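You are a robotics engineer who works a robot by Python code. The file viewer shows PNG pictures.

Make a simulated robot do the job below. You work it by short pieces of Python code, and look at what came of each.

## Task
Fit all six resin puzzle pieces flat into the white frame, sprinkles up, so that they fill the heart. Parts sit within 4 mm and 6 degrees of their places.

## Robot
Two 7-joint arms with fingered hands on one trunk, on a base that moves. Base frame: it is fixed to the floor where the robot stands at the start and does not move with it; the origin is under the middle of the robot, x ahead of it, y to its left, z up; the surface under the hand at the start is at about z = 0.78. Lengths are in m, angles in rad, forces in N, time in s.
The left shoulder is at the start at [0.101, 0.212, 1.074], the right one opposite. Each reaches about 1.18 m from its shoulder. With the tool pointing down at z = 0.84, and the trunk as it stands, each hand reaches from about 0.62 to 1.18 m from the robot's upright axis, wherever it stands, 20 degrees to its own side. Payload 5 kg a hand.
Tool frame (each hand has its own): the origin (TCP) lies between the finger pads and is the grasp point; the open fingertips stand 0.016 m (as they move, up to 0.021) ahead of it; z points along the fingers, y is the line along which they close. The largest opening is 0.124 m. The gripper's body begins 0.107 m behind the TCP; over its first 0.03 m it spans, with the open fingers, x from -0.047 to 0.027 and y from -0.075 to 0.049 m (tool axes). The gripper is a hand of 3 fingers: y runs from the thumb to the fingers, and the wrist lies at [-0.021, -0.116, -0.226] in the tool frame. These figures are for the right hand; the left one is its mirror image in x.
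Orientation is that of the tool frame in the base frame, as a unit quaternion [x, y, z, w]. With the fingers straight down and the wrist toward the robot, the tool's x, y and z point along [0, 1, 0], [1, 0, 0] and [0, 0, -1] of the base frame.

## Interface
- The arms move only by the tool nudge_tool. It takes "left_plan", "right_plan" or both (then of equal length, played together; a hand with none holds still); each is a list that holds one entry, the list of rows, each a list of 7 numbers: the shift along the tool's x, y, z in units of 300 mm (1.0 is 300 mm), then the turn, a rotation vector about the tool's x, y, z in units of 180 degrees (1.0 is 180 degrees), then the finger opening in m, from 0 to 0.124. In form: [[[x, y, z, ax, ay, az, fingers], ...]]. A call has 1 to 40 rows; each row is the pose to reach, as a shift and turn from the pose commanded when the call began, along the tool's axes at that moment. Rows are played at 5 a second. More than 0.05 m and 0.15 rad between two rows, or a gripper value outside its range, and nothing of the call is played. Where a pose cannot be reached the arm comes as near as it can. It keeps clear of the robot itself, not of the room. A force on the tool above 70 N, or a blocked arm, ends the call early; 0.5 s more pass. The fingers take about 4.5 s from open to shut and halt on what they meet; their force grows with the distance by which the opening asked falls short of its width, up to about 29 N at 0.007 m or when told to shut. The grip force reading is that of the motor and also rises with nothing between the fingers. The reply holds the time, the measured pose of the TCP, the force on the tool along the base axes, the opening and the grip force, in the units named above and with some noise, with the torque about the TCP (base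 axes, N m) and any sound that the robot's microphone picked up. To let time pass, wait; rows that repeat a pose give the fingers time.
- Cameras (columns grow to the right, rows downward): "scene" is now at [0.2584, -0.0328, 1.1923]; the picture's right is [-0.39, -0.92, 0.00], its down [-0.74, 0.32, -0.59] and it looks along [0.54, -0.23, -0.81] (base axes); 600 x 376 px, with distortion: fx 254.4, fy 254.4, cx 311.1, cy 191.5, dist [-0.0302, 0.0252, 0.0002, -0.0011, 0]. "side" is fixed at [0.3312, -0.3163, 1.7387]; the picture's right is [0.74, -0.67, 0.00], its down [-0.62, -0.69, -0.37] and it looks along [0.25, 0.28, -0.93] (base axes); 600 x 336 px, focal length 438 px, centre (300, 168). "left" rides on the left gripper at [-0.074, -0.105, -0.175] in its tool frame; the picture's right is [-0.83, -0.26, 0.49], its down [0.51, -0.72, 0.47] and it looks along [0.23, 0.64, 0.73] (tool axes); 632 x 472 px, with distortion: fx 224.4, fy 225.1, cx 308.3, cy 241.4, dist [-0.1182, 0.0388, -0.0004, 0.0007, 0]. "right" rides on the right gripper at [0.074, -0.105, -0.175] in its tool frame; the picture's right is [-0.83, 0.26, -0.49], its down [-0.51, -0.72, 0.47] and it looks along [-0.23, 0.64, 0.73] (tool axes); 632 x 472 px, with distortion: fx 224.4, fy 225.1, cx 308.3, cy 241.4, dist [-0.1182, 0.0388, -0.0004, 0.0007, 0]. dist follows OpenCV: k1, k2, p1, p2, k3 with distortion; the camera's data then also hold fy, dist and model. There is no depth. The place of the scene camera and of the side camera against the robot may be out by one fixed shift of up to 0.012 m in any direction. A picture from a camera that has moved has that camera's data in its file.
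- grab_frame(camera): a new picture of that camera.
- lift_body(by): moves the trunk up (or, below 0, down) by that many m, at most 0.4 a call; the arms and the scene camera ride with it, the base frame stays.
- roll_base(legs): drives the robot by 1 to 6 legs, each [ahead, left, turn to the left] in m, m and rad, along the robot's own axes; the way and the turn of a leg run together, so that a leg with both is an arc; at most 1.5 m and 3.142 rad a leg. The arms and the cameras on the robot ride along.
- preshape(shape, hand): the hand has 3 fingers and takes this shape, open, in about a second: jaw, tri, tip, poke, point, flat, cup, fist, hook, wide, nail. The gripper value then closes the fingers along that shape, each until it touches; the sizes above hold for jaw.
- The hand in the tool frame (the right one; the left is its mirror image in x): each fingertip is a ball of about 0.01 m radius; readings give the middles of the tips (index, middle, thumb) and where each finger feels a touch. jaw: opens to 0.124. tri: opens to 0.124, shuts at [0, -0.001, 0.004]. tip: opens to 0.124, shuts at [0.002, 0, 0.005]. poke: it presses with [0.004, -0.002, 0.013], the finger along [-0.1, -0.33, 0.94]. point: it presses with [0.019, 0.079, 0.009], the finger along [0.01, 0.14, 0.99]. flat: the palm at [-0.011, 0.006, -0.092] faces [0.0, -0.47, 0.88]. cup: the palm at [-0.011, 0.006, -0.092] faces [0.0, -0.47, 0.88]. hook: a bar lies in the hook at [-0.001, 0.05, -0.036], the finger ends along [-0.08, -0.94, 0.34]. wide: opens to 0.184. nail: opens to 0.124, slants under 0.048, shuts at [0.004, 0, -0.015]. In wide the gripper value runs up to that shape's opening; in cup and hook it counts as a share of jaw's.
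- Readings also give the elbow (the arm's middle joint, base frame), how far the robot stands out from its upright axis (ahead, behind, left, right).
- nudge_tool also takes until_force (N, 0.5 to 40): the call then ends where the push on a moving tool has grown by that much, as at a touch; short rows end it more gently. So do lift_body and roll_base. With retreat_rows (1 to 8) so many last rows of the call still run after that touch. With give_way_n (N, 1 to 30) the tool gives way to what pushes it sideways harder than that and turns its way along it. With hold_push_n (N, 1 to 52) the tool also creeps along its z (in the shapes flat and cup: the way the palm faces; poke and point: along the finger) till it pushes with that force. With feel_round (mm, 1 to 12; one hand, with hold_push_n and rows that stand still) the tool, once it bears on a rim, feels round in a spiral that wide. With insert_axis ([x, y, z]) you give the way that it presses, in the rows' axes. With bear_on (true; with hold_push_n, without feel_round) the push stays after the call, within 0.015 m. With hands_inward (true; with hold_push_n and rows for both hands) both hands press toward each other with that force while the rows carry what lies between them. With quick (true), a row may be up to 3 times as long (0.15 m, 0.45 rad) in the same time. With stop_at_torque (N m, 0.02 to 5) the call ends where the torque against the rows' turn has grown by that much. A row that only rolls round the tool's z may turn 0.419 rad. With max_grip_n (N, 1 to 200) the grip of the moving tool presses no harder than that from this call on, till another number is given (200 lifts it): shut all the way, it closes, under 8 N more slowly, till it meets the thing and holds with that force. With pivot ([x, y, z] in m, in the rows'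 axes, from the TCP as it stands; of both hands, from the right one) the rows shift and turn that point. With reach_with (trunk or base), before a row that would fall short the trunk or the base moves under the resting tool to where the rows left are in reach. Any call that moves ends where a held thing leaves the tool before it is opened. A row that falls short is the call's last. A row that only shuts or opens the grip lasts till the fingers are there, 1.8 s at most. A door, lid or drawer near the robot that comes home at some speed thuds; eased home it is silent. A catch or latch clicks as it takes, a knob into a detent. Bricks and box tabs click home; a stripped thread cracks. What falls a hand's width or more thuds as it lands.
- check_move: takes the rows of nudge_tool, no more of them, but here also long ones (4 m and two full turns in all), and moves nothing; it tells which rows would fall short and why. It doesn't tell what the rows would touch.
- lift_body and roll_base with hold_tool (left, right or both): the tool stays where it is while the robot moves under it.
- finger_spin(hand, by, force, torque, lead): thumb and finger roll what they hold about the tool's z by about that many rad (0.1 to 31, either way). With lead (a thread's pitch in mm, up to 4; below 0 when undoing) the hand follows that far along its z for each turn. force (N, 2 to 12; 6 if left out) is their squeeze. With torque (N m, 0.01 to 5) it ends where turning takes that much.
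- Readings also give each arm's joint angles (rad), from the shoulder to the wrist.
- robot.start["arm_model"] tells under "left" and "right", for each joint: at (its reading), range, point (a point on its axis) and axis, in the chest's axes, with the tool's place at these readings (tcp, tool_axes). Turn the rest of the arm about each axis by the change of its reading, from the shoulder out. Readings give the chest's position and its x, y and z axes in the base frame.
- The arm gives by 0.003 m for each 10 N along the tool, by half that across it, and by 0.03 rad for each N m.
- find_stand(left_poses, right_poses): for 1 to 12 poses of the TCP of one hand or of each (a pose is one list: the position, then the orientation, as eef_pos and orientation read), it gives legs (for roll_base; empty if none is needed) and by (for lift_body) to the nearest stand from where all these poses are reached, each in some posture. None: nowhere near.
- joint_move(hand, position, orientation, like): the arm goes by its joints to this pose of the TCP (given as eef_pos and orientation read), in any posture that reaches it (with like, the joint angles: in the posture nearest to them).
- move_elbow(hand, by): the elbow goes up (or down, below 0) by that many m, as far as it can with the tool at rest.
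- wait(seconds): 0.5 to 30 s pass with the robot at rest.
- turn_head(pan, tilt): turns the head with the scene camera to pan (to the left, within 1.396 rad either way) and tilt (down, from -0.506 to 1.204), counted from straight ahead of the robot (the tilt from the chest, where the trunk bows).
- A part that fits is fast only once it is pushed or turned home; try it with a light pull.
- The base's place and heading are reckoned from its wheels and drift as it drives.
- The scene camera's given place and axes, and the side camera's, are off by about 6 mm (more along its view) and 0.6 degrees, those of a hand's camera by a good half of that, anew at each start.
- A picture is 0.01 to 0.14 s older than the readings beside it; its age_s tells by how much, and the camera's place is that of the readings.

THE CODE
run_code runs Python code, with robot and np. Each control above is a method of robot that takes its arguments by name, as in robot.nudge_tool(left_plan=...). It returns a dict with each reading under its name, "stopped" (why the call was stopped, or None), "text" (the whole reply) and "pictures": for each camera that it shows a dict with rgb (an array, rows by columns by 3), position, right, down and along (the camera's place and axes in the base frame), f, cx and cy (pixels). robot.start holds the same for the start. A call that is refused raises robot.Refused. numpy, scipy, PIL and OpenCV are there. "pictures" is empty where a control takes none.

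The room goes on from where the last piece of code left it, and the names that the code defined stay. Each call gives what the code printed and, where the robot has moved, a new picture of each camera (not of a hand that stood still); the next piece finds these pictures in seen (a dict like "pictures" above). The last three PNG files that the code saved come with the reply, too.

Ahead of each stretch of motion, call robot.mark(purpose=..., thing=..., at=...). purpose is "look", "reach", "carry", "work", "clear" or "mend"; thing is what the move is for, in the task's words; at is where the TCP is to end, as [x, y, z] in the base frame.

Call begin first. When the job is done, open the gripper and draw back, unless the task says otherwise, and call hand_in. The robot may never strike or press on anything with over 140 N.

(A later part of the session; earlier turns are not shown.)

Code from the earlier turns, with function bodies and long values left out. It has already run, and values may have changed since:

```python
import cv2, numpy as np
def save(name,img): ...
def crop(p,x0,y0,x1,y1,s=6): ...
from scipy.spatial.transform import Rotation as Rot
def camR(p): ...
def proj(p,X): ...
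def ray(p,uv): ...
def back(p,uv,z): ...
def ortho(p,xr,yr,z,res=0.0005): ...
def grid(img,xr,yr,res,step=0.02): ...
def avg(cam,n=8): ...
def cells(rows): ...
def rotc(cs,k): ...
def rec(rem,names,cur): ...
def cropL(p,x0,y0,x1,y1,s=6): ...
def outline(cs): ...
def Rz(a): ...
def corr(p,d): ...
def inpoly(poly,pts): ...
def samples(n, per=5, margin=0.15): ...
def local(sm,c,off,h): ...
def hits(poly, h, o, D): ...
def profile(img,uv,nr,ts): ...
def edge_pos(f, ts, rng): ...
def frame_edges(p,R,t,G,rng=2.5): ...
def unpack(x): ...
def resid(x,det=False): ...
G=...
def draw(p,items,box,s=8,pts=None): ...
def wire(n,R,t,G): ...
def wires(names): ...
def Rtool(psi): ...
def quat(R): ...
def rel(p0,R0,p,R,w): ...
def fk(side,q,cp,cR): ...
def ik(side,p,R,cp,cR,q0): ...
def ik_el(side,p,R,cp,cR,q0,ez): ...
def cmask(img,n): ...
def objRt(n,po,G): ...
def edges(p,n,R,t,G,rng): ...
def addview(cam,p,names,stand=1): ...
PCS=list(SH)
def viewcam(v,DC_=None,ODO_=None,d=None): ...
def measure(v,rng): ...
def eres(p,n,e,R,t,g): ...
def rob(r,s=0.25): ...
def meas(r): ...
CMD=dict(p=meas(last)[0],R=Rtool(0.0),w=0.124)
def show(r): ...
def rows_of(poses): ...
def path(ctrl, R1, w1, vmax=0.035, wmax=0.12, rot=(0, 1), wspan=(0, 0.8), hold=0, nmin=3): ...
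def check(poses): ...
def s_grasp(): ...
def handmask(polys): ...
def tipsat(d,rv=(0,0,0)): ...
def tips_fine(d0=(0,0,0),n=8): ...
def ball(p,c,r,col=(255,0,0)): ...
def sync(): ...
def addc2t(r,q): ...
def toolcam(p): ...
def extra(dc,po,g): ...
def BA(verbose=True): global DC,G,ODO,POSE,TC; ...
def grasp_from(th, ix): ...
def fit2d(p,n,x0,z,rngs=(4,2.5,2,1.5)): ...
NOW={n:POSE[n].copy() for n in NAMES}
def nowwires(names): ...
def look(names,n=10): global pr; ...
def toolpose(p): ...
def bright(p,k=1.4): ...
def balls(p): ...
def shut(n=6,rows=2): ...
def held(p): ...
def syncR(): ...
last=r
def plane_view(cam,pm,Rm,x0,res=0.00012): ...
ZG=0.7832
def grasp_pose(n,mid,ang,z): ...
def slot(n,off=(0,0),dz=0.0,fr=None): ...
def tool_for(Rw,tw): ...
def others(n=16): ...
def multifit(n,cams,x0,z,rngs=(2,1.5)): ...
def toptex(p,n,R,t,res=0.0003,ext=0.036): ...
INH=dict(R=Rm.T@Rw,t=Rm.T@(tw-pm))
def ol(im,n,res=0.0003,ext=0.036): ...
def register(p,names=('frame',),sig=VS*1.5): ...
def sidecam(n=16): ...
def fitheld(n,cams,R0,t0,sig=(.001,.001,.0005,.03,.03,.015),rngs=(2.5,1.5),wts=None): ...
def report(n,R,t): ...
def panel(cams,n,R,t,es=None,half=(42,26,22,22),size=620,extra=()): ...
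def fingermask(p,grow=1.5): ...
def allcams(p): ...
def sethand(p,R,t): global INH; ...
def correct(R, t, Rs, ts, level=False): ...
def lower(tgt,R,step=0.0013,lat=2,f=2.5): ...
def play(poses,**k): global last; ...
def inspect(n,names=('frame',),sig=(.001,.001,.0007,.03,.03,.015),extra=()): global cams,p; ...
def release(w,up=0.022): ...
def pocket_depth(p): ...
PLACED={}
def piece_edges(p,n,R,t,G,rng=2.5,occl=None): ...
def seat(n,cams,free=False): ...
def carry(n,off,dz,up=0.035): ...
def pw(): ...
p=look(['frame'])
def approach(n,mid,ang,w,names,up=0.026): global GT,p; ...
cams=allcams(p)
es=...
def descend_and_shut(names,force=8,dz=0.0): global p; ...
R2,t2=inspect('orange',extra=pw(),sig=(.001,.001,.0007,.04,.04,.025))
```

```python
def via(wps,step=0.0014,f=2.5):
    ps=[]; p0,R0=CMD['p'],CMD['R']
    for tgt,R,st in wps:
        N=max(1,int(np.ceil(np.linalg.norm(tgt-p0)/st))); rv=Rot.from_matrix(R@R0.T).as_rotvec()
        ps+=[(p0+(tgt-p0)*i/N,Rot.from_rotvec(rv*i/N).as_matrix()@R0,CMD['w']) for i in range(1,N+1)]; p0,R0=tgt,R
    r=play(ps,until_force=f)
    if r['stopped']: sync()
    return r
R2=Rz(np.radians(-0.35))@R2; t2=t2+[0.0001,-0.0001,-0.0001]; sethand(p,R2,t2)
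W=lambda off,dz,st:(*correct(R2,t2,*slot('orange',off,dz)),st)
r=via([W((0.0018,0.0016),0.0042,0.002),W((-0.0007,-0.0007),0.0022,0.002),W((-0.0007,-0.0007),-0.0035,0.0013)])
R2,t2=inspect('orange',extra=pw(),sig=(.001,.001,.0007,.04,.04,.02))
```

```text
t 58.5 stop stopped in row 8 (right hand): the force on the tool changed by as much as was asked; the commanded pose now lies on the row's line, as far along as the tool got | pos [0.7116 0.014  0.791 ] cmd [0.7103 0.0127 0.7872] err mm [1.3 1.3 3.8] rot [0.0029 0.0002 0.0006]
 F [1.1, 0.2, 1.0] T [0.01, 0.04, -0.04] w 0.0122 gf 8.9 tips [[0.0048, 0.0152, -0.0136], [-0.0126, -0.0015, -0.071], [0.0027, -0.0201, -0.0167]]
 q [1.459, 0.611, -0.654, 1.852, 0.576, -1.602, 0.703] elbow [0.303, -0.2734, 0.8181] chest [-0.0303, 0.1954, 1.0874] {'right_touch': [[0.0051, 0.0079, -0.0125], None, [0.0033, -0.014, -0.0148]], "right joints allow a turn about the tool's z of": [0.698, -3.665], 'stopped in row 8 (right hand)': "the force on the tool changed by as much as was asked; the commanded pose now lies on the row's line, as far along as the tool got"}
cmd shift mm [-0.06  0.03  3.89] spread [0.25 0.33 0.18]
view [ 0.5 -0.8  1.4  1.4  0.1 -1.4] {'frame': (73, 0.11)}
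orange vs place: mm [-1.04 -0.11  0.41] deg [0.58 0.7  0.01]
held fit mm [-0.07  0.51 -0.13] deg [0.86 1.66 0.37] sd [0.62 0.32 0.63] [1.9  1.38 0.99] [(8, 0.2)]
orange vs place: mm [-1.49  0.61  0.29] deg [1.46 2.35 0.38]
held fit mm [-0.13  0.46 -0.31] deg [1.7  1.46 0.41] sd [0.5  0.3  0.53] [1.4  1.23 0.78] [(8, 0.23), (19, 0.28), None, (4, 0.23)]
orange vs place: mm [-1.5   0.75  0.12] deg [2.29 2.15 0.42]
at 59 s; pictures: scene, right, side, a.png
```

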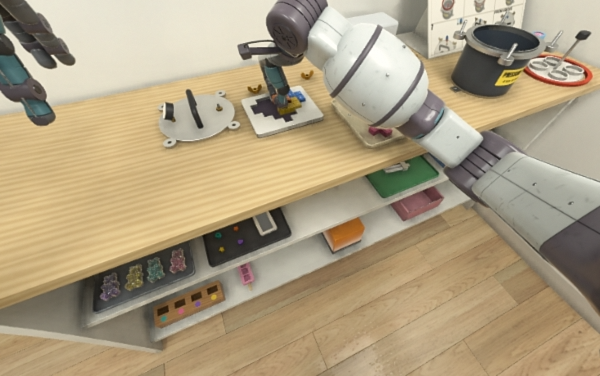

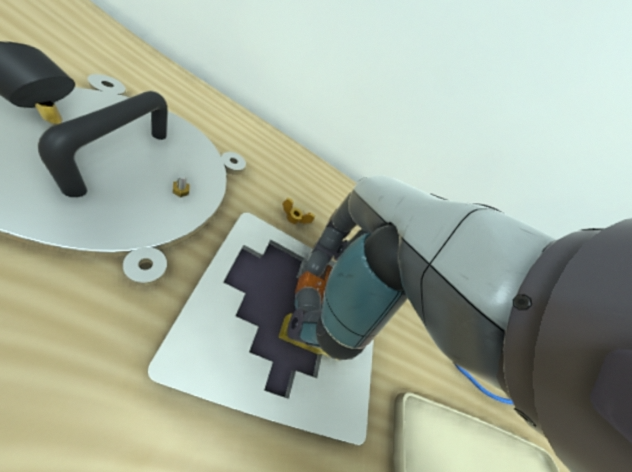

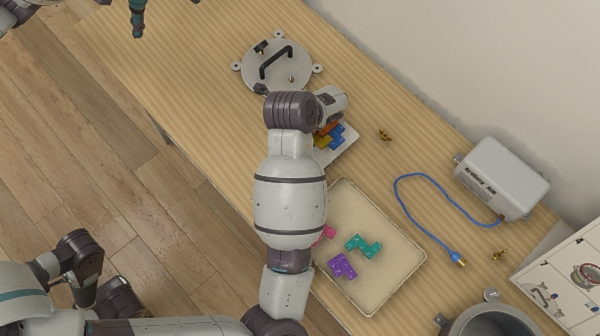

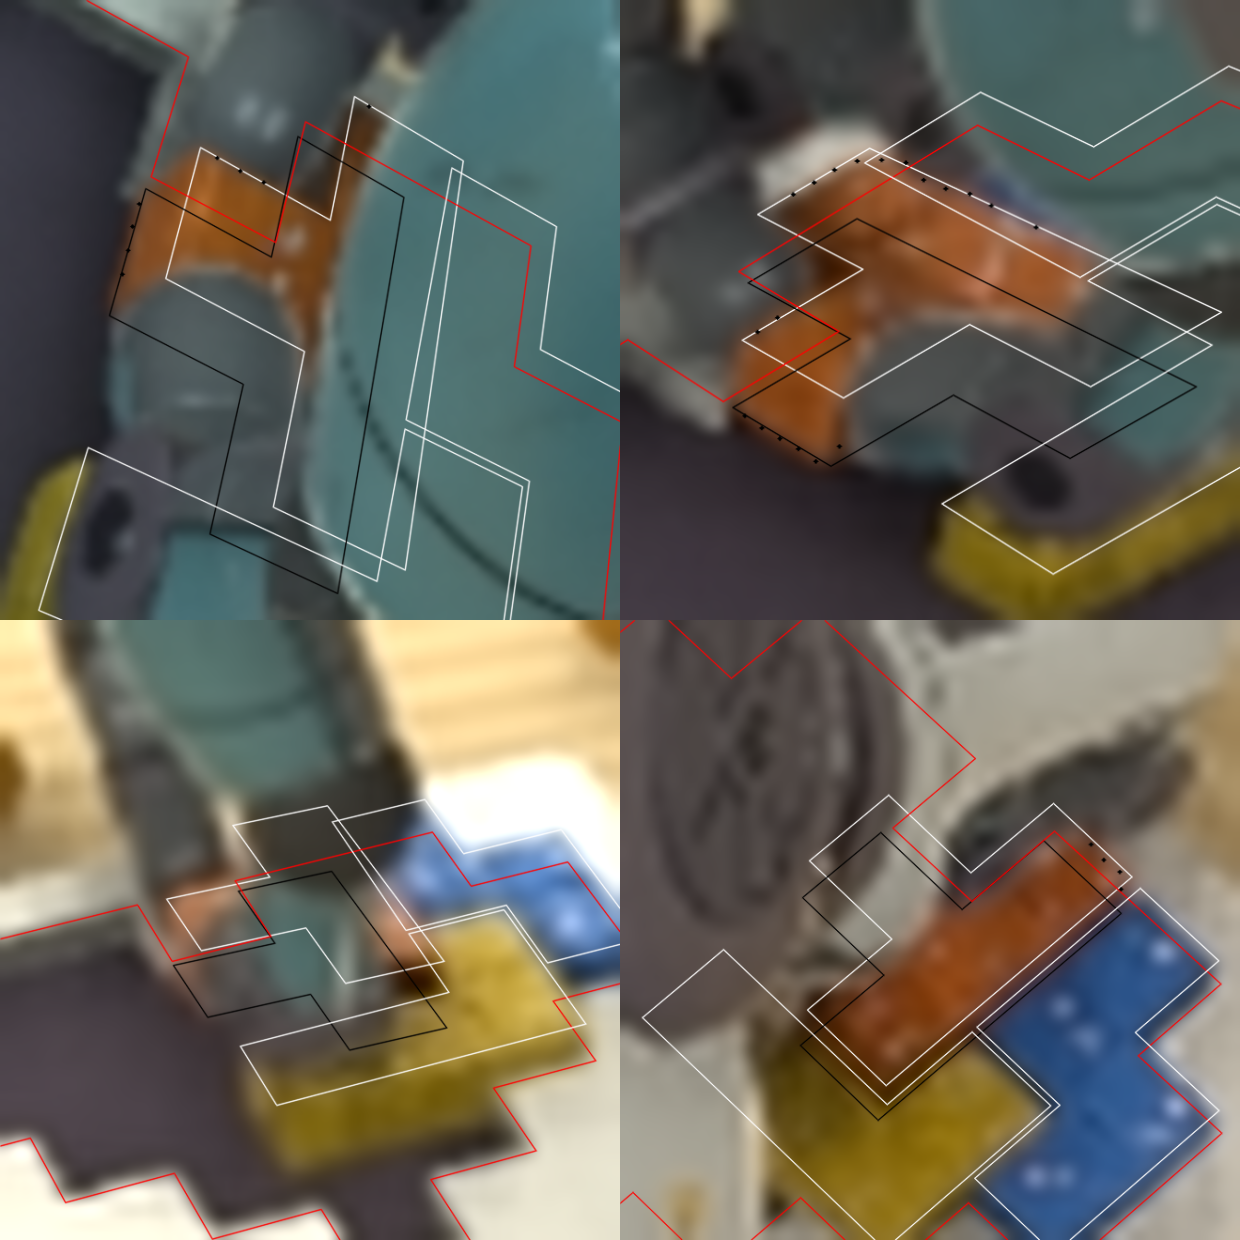

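```python
piv=t2.copy(); p0,R0=CMD['p'].copy(),CMD['R'].copy()
def tilt(deg,sh):
    dR=Rot.from_rotvec([0,np.radians(deg),0]).as_matrix(); return piv+dR@(p0-piv)+np.array(sh),dR@R0,0.0
r=play([tilt(0.3,(0,-0.0010,0.0002)),tilt(1.3,(0,-0.0012,0.0001)),tilt(2.4,(0.0002,-0.0012,0)),tilt(3.5,(0.0003,-0.0012,-0.0002))],until_force=3.0)
if r['stopped']: syncR()
sethand(p,R2,t2)
R2,t2=inspect('orange',extra=pw(),sig=(.001,.001,.0007,.04,.04,.02))
```

```text
t 59.7 stop None | pos [0.7105 0.0108 0.7929] cmd [0.7104 0.0115 0.7908] err mm [ 0.1 -0.7  2.1] rot [0.0007 0.0014 0.0019]
 F [0.9, 1.0, -1.2] T [-0.01, 0.02, 0.02] w 0.0121 gf 9.1 tips [[0.0048, 0.0152, -0.0136], [-0.0126, -0.0015, -0.071], [0.0027, -0.0201, -0.0167]]
 q [1.482, 0.597, -0.654, 1.813, 0.618, -1.644, 0.684] elbow [0.3106, -0.2665, 0.823] chest [-0.03, 0.1954, 1.0874] {'right_touch': [[0.0035, 0.0085, -0.0129], None, [0.004, -0.0109, -0.0153]], "right joints allow a turn about the tool's z of": [2.269, -3.665]}
view [ 0.5 -0.7 -0.4  0.8  0.  -0.5] {'frame': (74, 0.09)}
orange vs place: mm [-1.85 -0.83  0.19] deg [2.22 5.71 0.38]
held fit mm [-0.01  0.17 -0.05] deg [ 0.17  0.4  -0.11] sd [0.61 0.29 0.64] [1.95 1.37 0.92] [(8, 0.1)]
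orange vs place: mm [-1.95 -0.61  0.16] deg [2.41 6.1  0.27]
held fit mm [-0.08  0.23  0.15] deg [-0.11  0.36 -0.16] sd [0.51 0.27 0.54] [1.44 1.27 0.76] [(8, 0.11), (18, 0.25), None, None]
orange vs place: mm [-2.01 -0.62  0.35] deg [2.12 6.07 0.21]
at 60 s; pictures: scene, right, side, a.png
```

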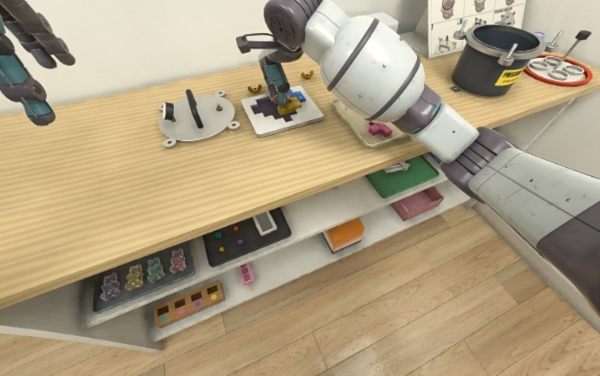

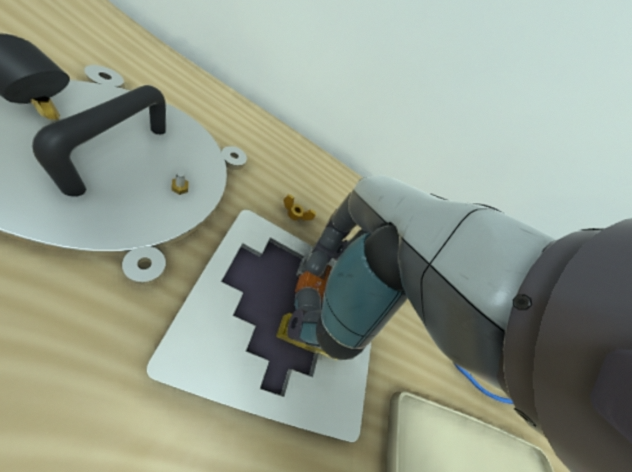

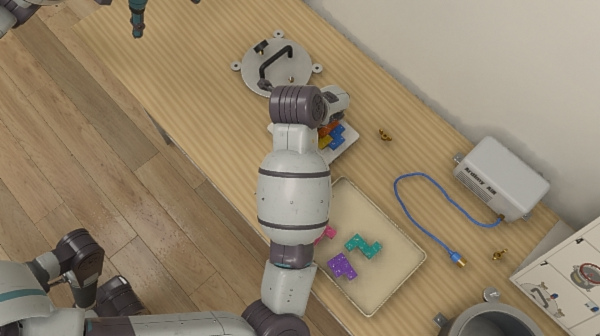

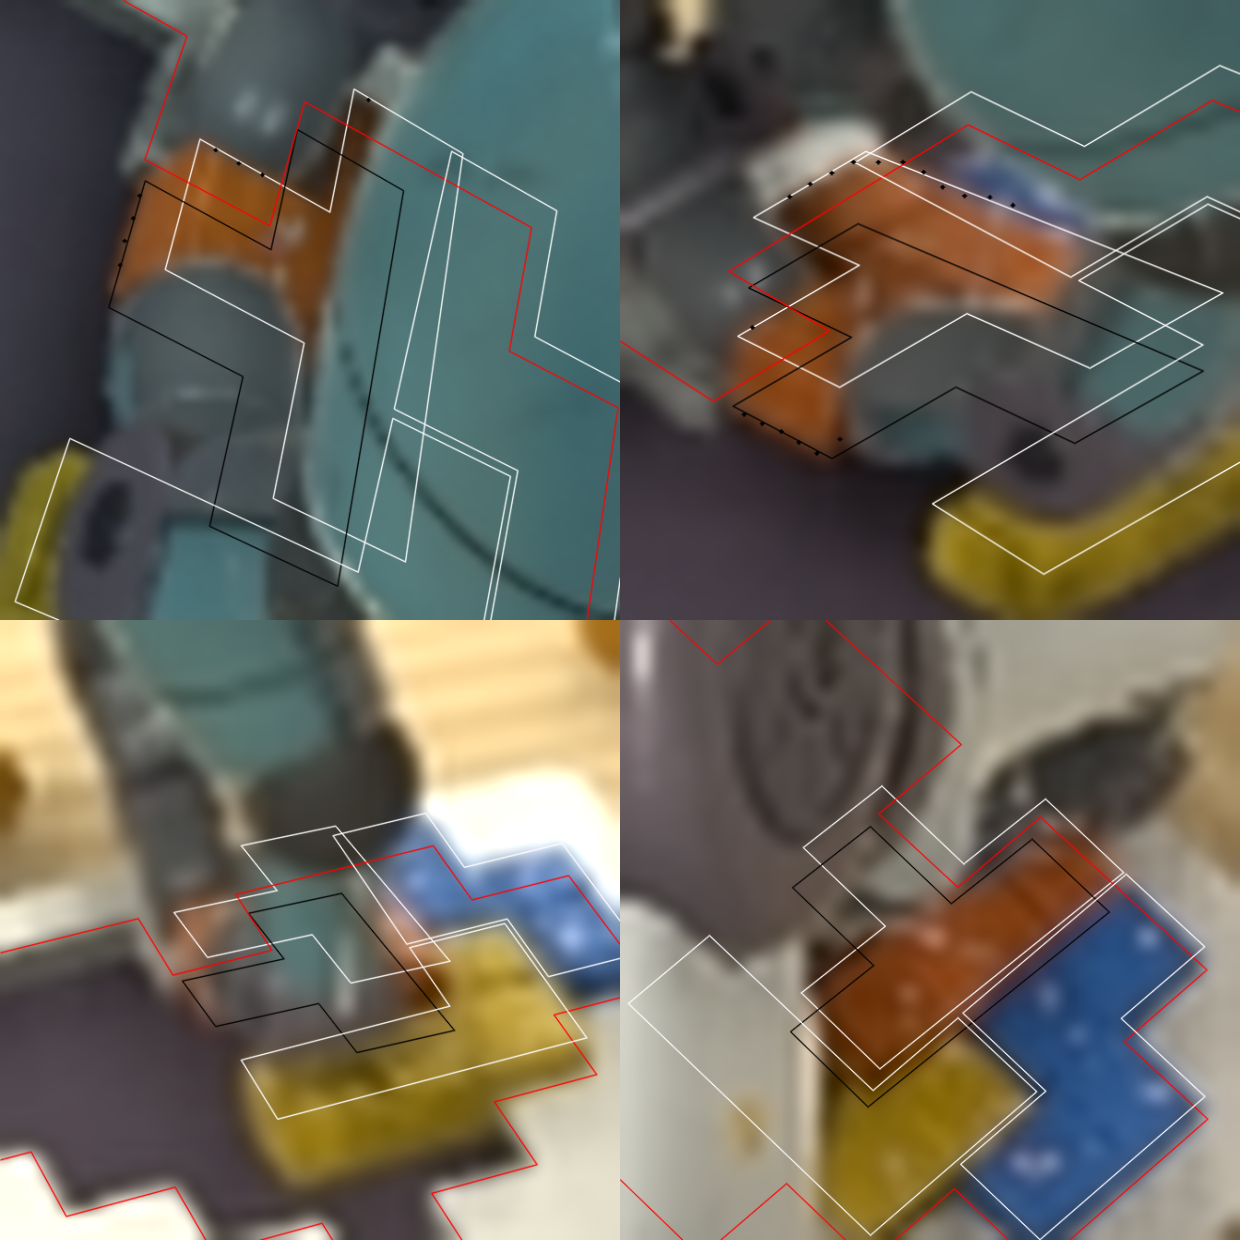

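```python
p0,R0=CMD['p']+[0.0011,0,0],CMD['R']
robot.mark(purpose='clear',thing='orange puzzle piece',at=[float(p0[0]),float(p0[1]),float(p0[2]+0.022)])
w=0.0225
r=play([(p0,R0,0.0),(p0+[0.0004,0,0],R0,w),(p0+[0.0005,0.0003,0.002],R0,w),(p0+[0.0005,0.0005,0.008],R0,w),(p0+[0.0005,0.0005,0.016],R0,w),(p0+[0.0005,0.0005,0.022],R0,w)])
p=look(['frame']); cams=allcams(p)
R2,t2,es=seat('orange',cams,True)
save('a.png',panel(cams,'orange',R2,t2,es,extra=pw()))
```

```text
t 62.0 stop None | pos [0.7118 0.0131 0.813 ] cmd [0.712  0.012  0.8128] err mm [-0.2  1.1  0.2] rot [0.0007 0.0014 0.0019]
 F [0.4, 0.1, 1.0] T [-0.03, -0.04, 0.0] w 0.0242 gf 0.1 tips [[0.0052, 0.022, -0.0149], [-0.0129, -0.0046, -0.058], [0.003, -0.023, -0.0173]]
 q [1.511, 0.588, -0.646, 1.812, 0.632, -1.677, 0.681] elbow [0.3192, -0.2643, 0.835] chest [-0.0302, 0.1955, 1.0874] {"right joints allow a turn about the tool's z of": [2.269, -3.665]}
view [ 0.5  0.   1.3  0.5  0.3 -1.1] {'frame': (78, 0.1)}
held fit mm [ 0.33  0.8  -0.42] deg [ 0.55 -0.39 -0.6 ] sd [0.45 0.32 0.62] [1.7  1.22 0.81] [(16, 0.21), (21, 0.2), (9, 0.72), (17, 0.47)]
orange vs place: mm [ 0.43  0.93 -6.42] deg [ 0.54 -0.39 -0.6 ]
at 62 s; pictures: scene, right, side, a.png
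```

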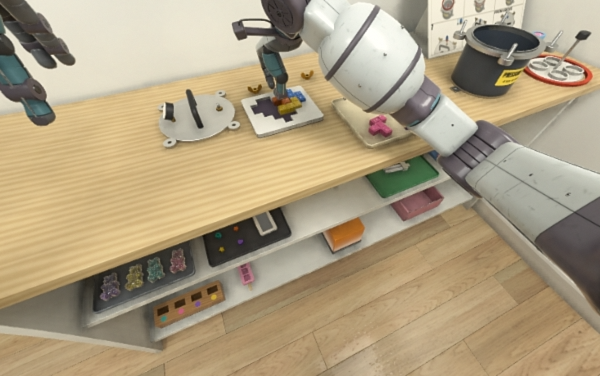

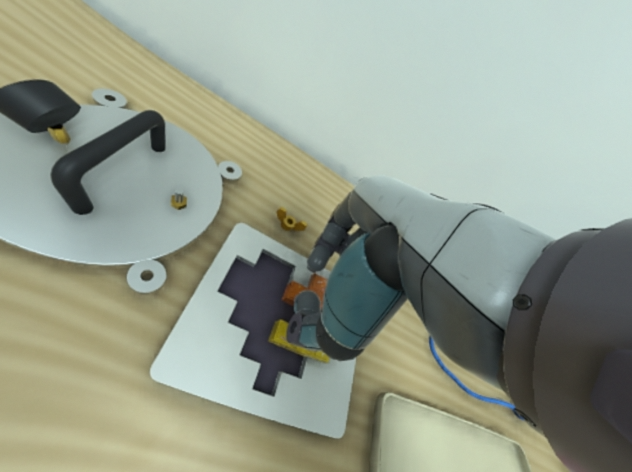

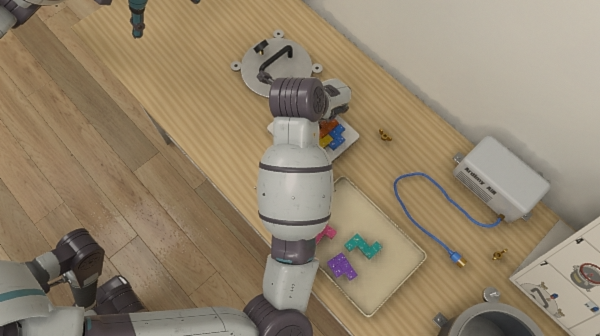

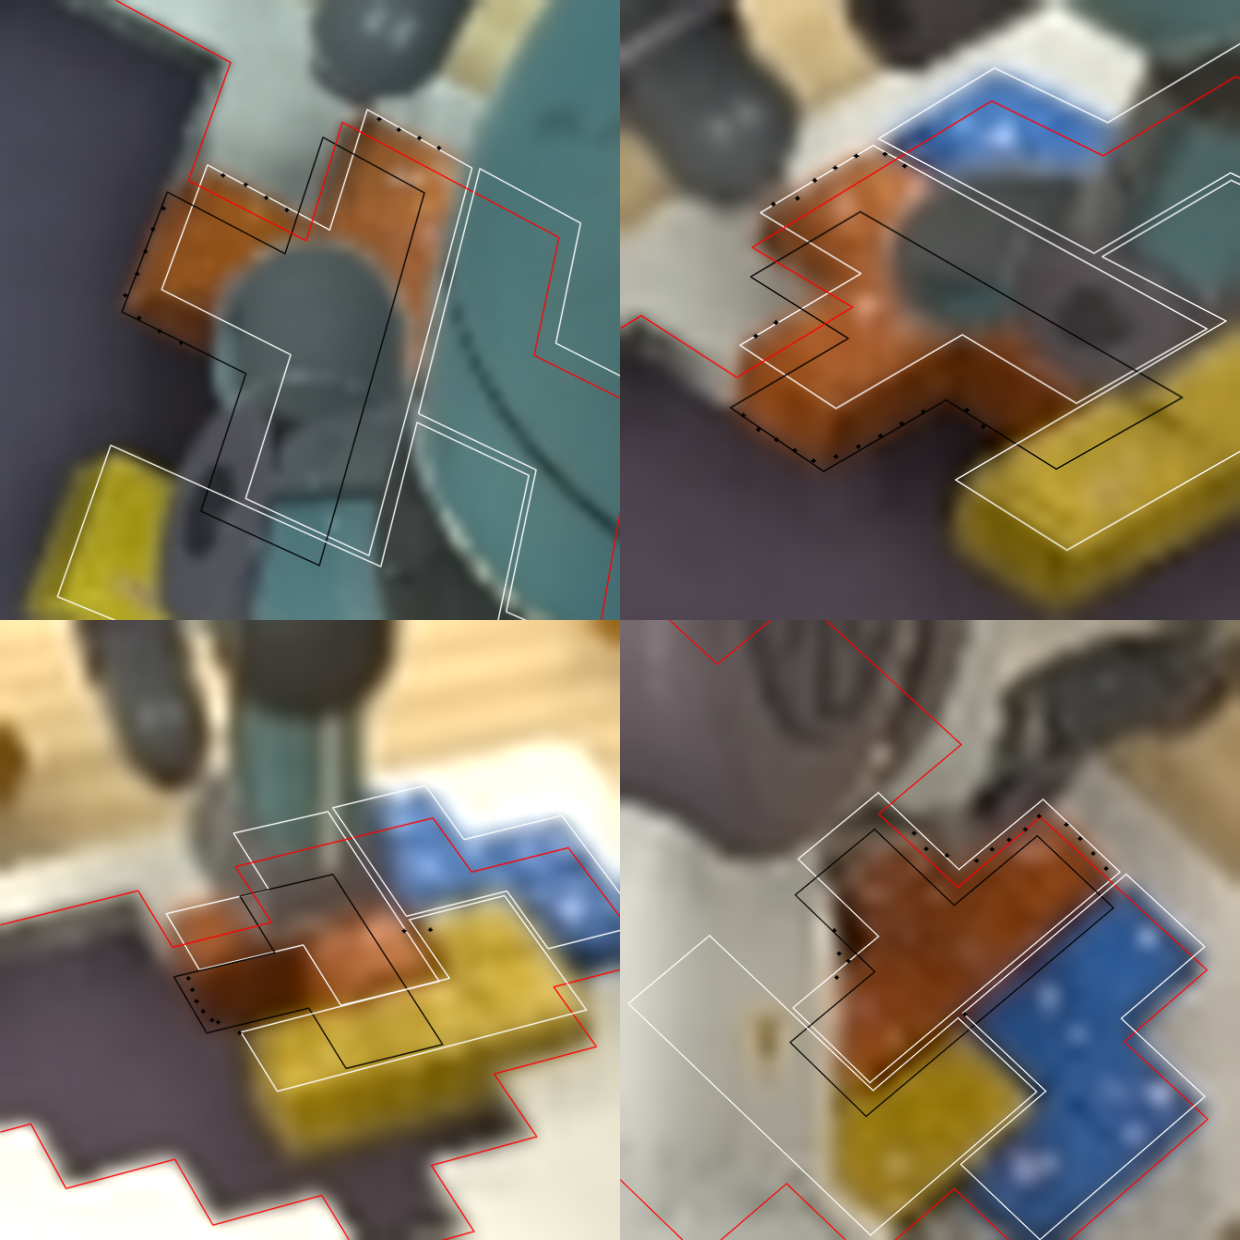

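```python
seat('orange',cams)
approach('pink',(-0.0213,-0.004+0.0012),np.pi/2,0.028,['frame'])
cams=allcams(p); cams[3]=register(cams[3])
for n in ('blue','yellow','orange'): seat(n,cams,True); R2,t2,es=seat(n,cams)
save('b.png',panel(cams,'orange',R2,t2,es,extra=pw(),half=(60,50,36,36)))
```

```text
held fit mm [ 0.15  0.98 -0.  ] deg [ 0.    0.   -0.85] sd [0.17 0.18 0.01] [0.01 0.01 0.59] [(16, 0.21), (21, 0.25), (8, 0.49), (17, 0.66)]
orange vs place: mm [ 0.16  0.98 -6.  ] deg [ 0.    0.   -0.85]
[ 0.5133 -0.159   0.7832]
11 rows: every row is in reach
t 64.6 stop None | pos [ 0.5123 -0.1591  0.8088] cmd [ 0.5133 -0.159   0.8092] err mm [-1.  -0.1 -0.4] rot [-0.0013 -0.0015 -0.0013]
 F [0.0, 0.7, 0.6] T [0.01, -0.01, 0.06] w 0.0269 gf 0.1 tips [[0.0047, 0.0225, -0.0142], [-0.0129, -0.0046, -0.058], [0.0026, -0.0241, -0.0173]]
 q [0.894, 1.183, -0.161, 2.262, 1.005, -1.335, 0.545] elbow [0.0677, -0.4588, 0.9061] chest [-0.0295, 0.1954, 1.0875] {"right joints allow a turn about the tool's z of": [2.094, -3.665]}
view [ 0.2 -0.1 -0.6 -0.1  0.5  0.3] {'frame': (105, 0.14)}
[ 0.5189 -0.1763 -1.4063] [ 0.5193 -0.1763 -1.3938] 0.07144936335094446 [ 0.5138 -0.1596  0.8096]
held fit mm [-0.27 -0.92 -0.37] deg [-0.54 -2.5   1.45] sd [0.31 0.27 0.3 ] [1.26 1.03 0.77] [(19, 0.34), (25, 0.32), (22, 0.41), (25, 0.43)]
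blue vs place: mm [ 0.74 -0.5  -6.36] deg [-0.56 -2.49  1.24]
held fit mm [-0.03 -0.75 -0.  ] deg [-0.   -0.    0.13] sd [0.22 0.17 0.01] [0.01 0.01 0.52] [(19, 0.48), (25, 0.34), (22, 0.38), (25, 0.26)]
blue vs place: mm [ 0.39 -0.21 -6.  ] deg [ 0.   -0.   -0.07]
held fit mm [-0.86 -1.46 -0.45] deg [ 1.11 -0.54 -0.53] sd [0.23 0.18 0.18] [0.59 0.95 0.55] [(29, 0.23), (38, 0.3), (37, 0.34), (34, 0.34)]
yellow vs place: mm [-0.41 -0.69 -6.45] deg [ 1.11 -0.55 -0.6 ]
held fit mm [-1.1  -1.36 -0.  ] deg [ 0.   -0.   -1.12] sd [0.16 0.14 0.01] [0.01 0.01 0.43] [(29, 0.21), (38, 0.39), (37, 0.29), (35, 0.41)]
yellow vs place: mm [-0.78 -0.84 -6.  ] deg [ 0.   -0.   -1.18]
held fit mm [ 0.61 -0.41 -0.67] deg [1.53 0.28 0.53] sd [0.34 0.21 0.21] [0.88 0.78 0.56] [(17, 0.17), (35, 0.55), (33, 0.65), (26, 0.37)]
orange vs place: mm [ 0.71  0.92 -6.66] deg [ 1.53  0.28 -0.33]
held fit mm [ 0.07 -0.37 -0.  ] deg [ 0.    0.   -0.03] sd [0.22 0.16 0.01] [0.01 0.01 0.56] [(17, 0.21), (35, 0.56), (33, 0.57), (28, 0.36)]
orange vs place: mm [ 0.23  0.62 -6.  ] deg [ 0.    0.   -0.88]
at 65 s; pictures: scene, right, side, a.png, b.png
```

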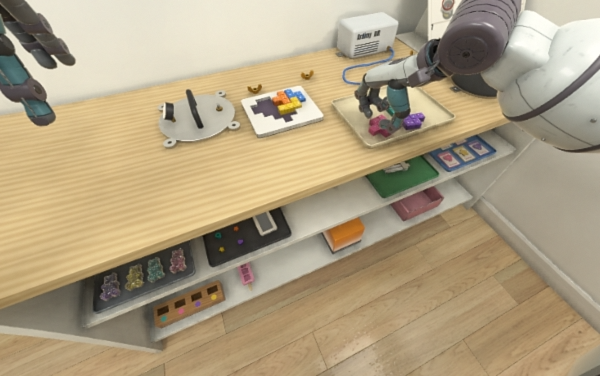

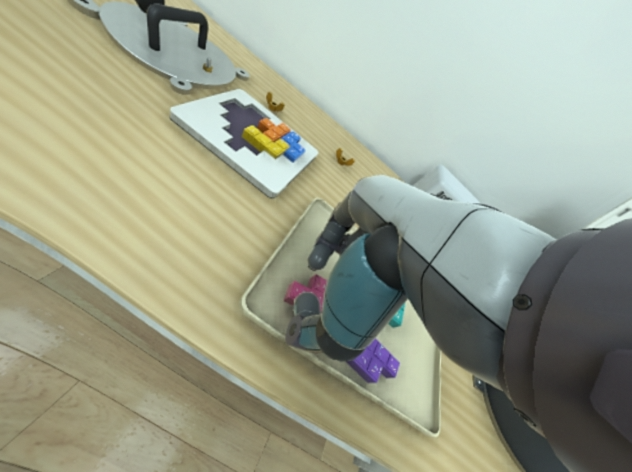

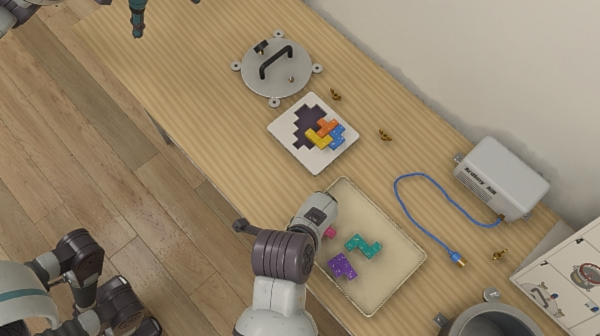

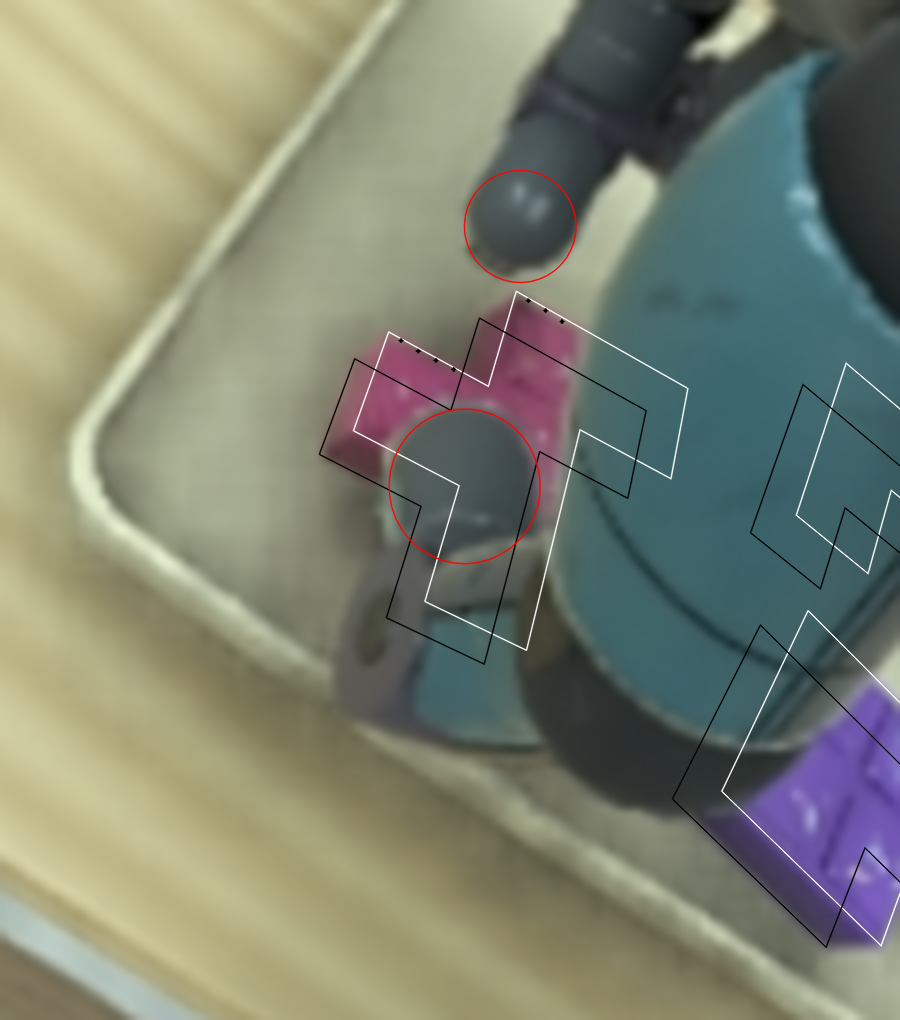

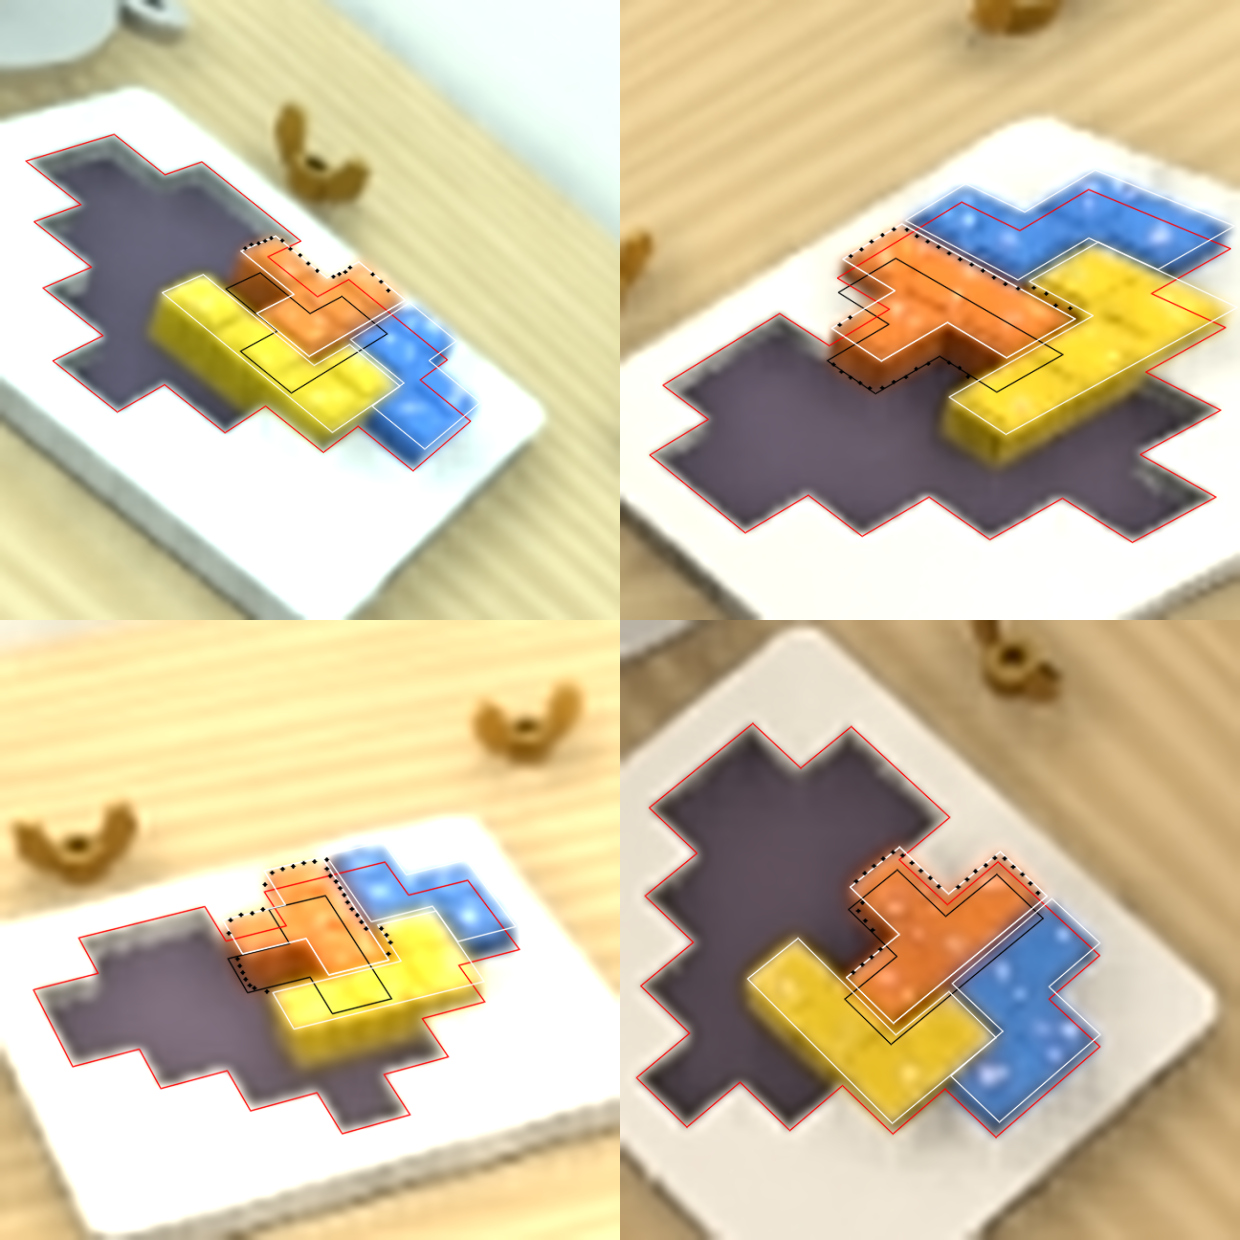

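```python
descend_and_shut(['frame','purple'],10)
```

```text
t 66.2 stop None | pos [ 0.5121 -0.1579  0.7824] cmd [ 0.5131 -0.1587  0.7832] err mm [-1.   0.8 -0.8] rot [-0.0015  0.0013 -0.0013]
 F [0.5, 0.4, 0.3] T [-0.03, 0.02, 0.05] w 0.0269 gf 0.0 tips [[0.0047, 0.0225, -0.0142], [-0.0129, -0.0046, -0.058], [0.0026, -0.0241, -0.0173]]
 q [0.845, 1.173, -0.169, 2.255, 0.963, -1.297, 0.543] elbow [0.0578, -0.4559, 0.8944] chest [-0.0295, 0.1954, 1.0875] {'right_touch': [None, None, [0.0006, -0.0427, -0.0107]], "right joints allow a turn about the tool's z of": [2.094, -3.665]}
view [ 0.1  0.3  0.4 -1.   0.7 -1.2] {'frame': (105, 0.15)}
[ 0.5129 -0.159   0.7834]
there 0.9338842975206612
t 67.9 stop None | pos [ 0.5122 -0.1578  0.7827] cmd [ 0.5131 -0.1587  0.7832] err mm [-0.9  0.9 -0.5] rot [-0.0015  0.0013 -0.0013]
 F [0.2, 0.6, 0.5] T [-0.05, -0.01, 0.02] w 0.0144 gf 9.4 tips [[0.0052, 0.0148, -0.0151], [-0.0132, -0.0044, -0.0676], [0.0027, -0.0187, -0.0171]]
 q [0.845, 1.175, -0.169, 2.255, 0.963, -1.295, 0.543] elbow [0.0578, -0.4559, 0.8944] chest [-0.0296, 0.1954, 1.0875] {'left_mean force': [0.04, -0.09, 0.01], 'right_mean force': [-0.02, -0.13, 0.24], 'right_touch': [[0.0039, 0.0084, -0.0132], None, [0.0029, -0.0114, -0.0162]], "right joints allow a turn about the tool's z of": [2.094, -3.665]}
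view [ 0.1  0.2  0.3 -1.2  0.8 -0.8] {'frame': (104, 0.15)}
[ 0.5129 -0.1589  0.7837]
at 68 s; pictures: scene, right, side, a.png
```

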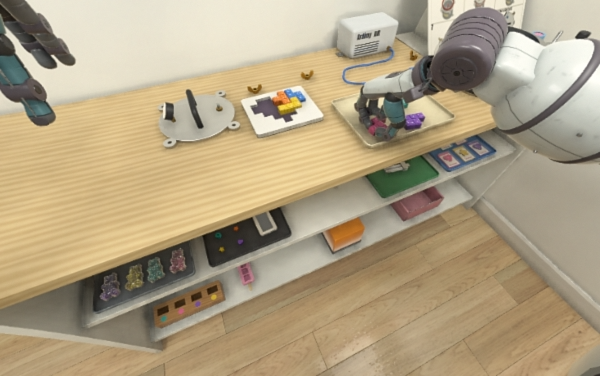

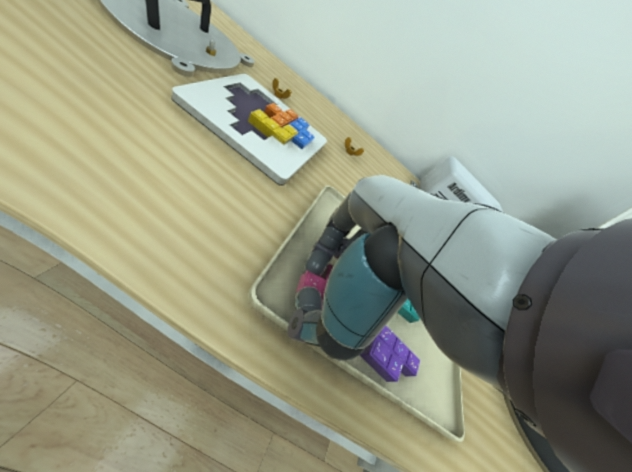

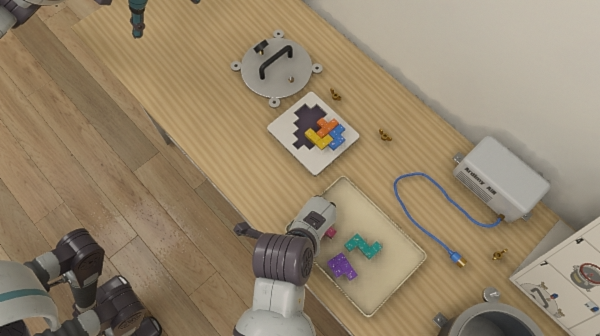

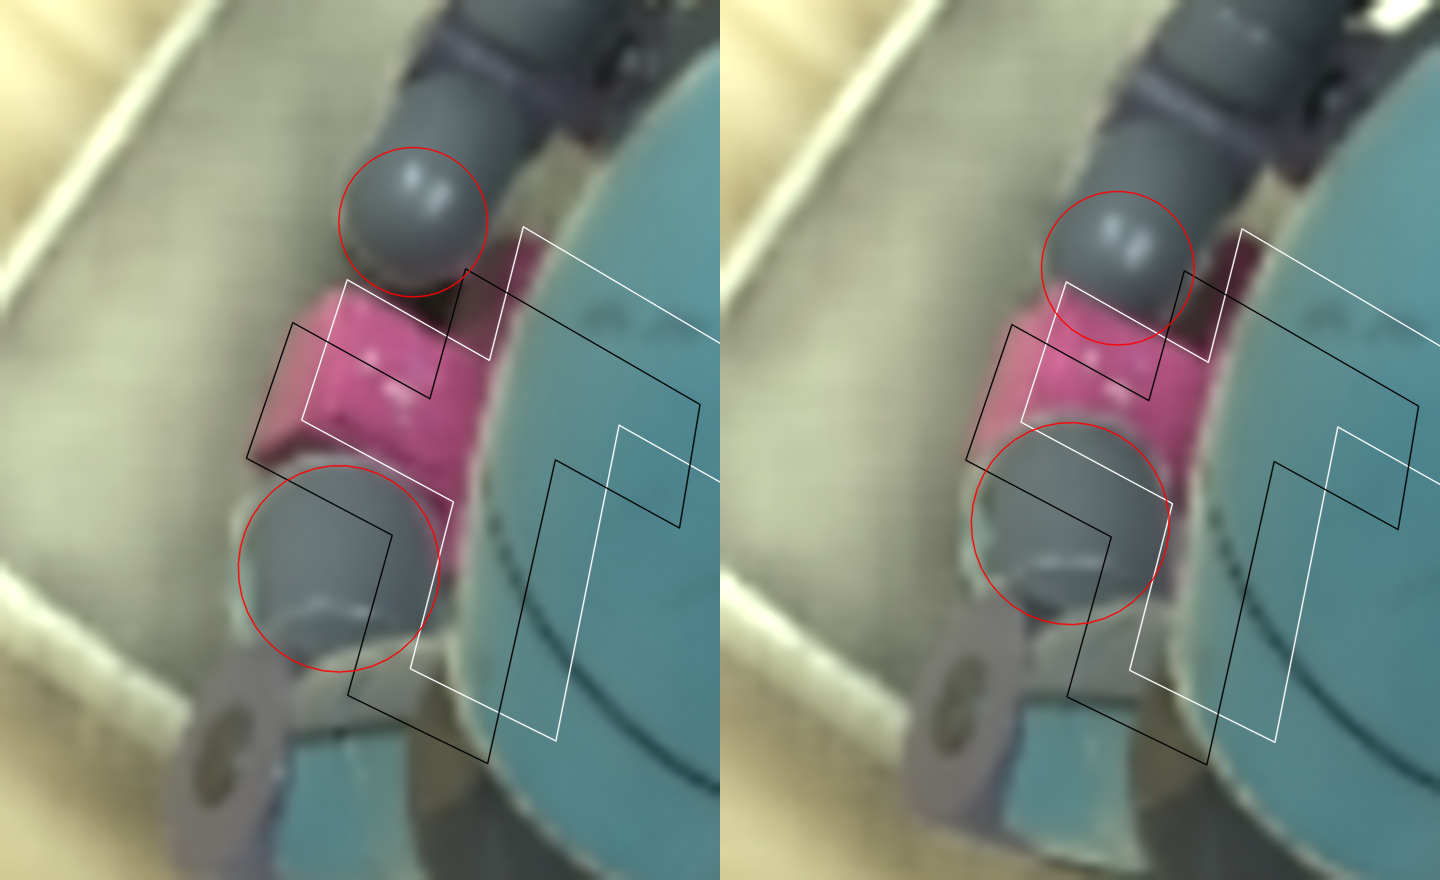

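```python
print('table edge',back(cams[2],[[60,283],[300,183],[450,137]],0.784))
c2=np.array(last['chest position']); R2c=np.array(last['chest axes']).T
def armroom(tgt,R):
    q=np.array([1.4,0.7,-0.6,1.8,1.2,-1.0,-0.3])
    for ez in (0.95,0.9,0.85,0.82,0.79,0.76):
        q,e,m,j=ik_el('right',tgt,R,c2,R2c,q,ez); pts=fk('right',q,c2,R2c)[2]; el,wr=pts[3],pts[5]; cl=[]
        for s_,r_ in ((0,.07),(0.25,.055),(0.45,.075),(0.6,.078)):
            a=el+s_*(wr-el); cl.append(np.hypot(max(0,0.435-a[0]),max(0,a[2]-0.80))-r_)
        print(ez,np.round(q,2),round(m,2),j,el,np.round(cl,3))
armroom(*tool_for(*slot('pink',(0,0),-0.003)))
```

```text
table edge [[ 0.4052  0.4749  0.784 ]
 [ 0.44    0.0601  0.784 ]
 [ 0.4274 -0.3187  0.784 ]]
0.95 [ 1.78  0.86 -1.09  1.66  1.8  -1.32 -0.89] 0.69 6 [ 0.2993 -0.3578  0.95  ] [0.132 0.118 0.104 0.11 ]
0.9 [ 1.63  0.79 -0.86  1.66  1.68 -1.45 -0.87] 0.56 6 [ 0.2972 -0.337   0.9   ] [0.1   0.082 0.076 0.09 ]
0.85 [ 1.51  0.69 -0.64  1.66  1.56 -1.59 -0.87] 0.41 6 [ 0.2967 -0.3047  0.85  ] [0.077 0.048 0.049 0.07 ]
0.82 [ 1.44  0.61 -0.51  1.66  1.48 -1.69 -0.87] 0.32 6 [ 0.2973 -0.2777  0.82  ] [0.069 0.029 0.032 0.058]
0.79 [ 1.39  0.52 -0.38  1.66  1.38 -1.8  -0.89] 0.2 6 [ 0.2989 -0.2423  0.79  ] [0.066 0.011 0.016 0.046]
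0.76 [ 1.35  0.39 -0.22  1.66  1.24 -1.94 -0.93] 0.07 6 [ 0.3024 -0.1919  0.76  ] [ 0.063 -0.004 -0.001  0.034]
at 68 s; pictures: none, as the robot has not moved
```

```python
def carry2(n,off,dz,hi=0.022):
    tgt,R=tool_for(*slot(n,off,dz)); fin=tool_for(*slot(n,(0,0),-0.004))[0]; print(tgt)
    robot.mark(purpose='carry',thing=n+' puzzle piece',at=[float(a) for a in fin])
    p0=CMD['p']; zt=p0[2]+0.06; hv=tgt+[0,0,hi]
    ps=path([p0+[0,0,0.035],[*p0[:2],zt],[*tgt[:2],zt],hv],R,0.0,vmax=0.03,wmax=0.135,rot=(0.1,0.95))
    if not check(ps): return
    r=play(ps)
    if not r['stopped'] and r['right_elbow'][2]>0.815: r=play(path([tgt],R,0.0,vmax=0.009))
    return r
r=carry2('pink',(-0.004,0.001),0.0065)
R2,t2=inspect('pink',extra=pw(),sig=(.001,.001,.0007,.04,.04,.025))
```

```text
[0.6277 0.0165 0.7977]
17 rows: every row is in reach
t 71.8 stop None | pos [0.6291 0.0161 0.8196] cmd [0.6277 0.0165 0.8197] err mm [ 1.4 -0.4 -0.1] rot [ 0.0017 -0.0019  0.0003]
 F [-0.9, -0.7, -0.8] T [0.0, 0.02, 0.0] w 0.0143 gf 9.9 tips [[0.0052, 0.0148, -0.0151], [-0.0125, -0.003, -0.0707], [0.0027, -0.0187, -0.0171]]
 q [1.524, 0.672, -0.59, 1.676, 1.559, -1.653, -0.827] elbow [0.3022, -0.2985, 0.8518] chest [-0.0296, 0.1953, 1.0875] {'right_touch': [[0.0044, 0.0078, -0.013], None, [0.0028, -0.0114, -0.017]], "right joints allow a turn about the tool's z of": [3.491, -2.269]}
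t 72.9 stop None | pos [0.6282 0.016  0.7971] cmd [0.6277 0.0165 0.7977] err mm [ 0.5 -0.5 -0.6] rot [ 0.0017 -0.0019 -0.0017]
 F [0.1, -0.5, -0.1] T [-0.02, 0.02, 0.02] w 0.0143 gf 9.7 tips [[0.0052, 0.0148, -0.0151], [-0.0125, -0.003, -0.0707], [0.0027, -0.0187, -0.0171]]
 q [1.494, 0.672, -0.595, 1.67, 1.541, -1.63, -0.85] elbow [0.2946, -0.2979, 0.8426] chest [-0.0295, 0.1954, 1.0875] {'right_touch': [[0.0035, 0.008, -0.0134], None, [0.0034, -0.0109, -0.0165]], "right joints allow a turn about the tool's z of": [2.094, -2.269]}
view [0. 0. 0. 0. 0. 0.] {}
pink vs place: mm [-4.71  2.97  7.49] deg [ 0.04 -0.01 -0.02]
held fit mm [0. 0. 0.] deg [0. 0. 0.] sd [1.  1.  0.7] [2.29 2.29 1.43] [None]
pink vs place: mm [-4.71  2.97  7.49] deg [ 0.04 -0.01 -0.02]
held fit mm [-0.25 -0.64 -0.08] deg [-0.95 -0.04  0.79] sd [0.48 0.64 0.54] [2.02 1.77 1.18] [None, (7, 0.42), (16, 0.76), (7, 0.98)]
pink vs place: mm [-4.96  2.11  7.41] deg [-0.91 -0.03  0.77]
at 73 s; pictures: scene, right, side, a.png
```

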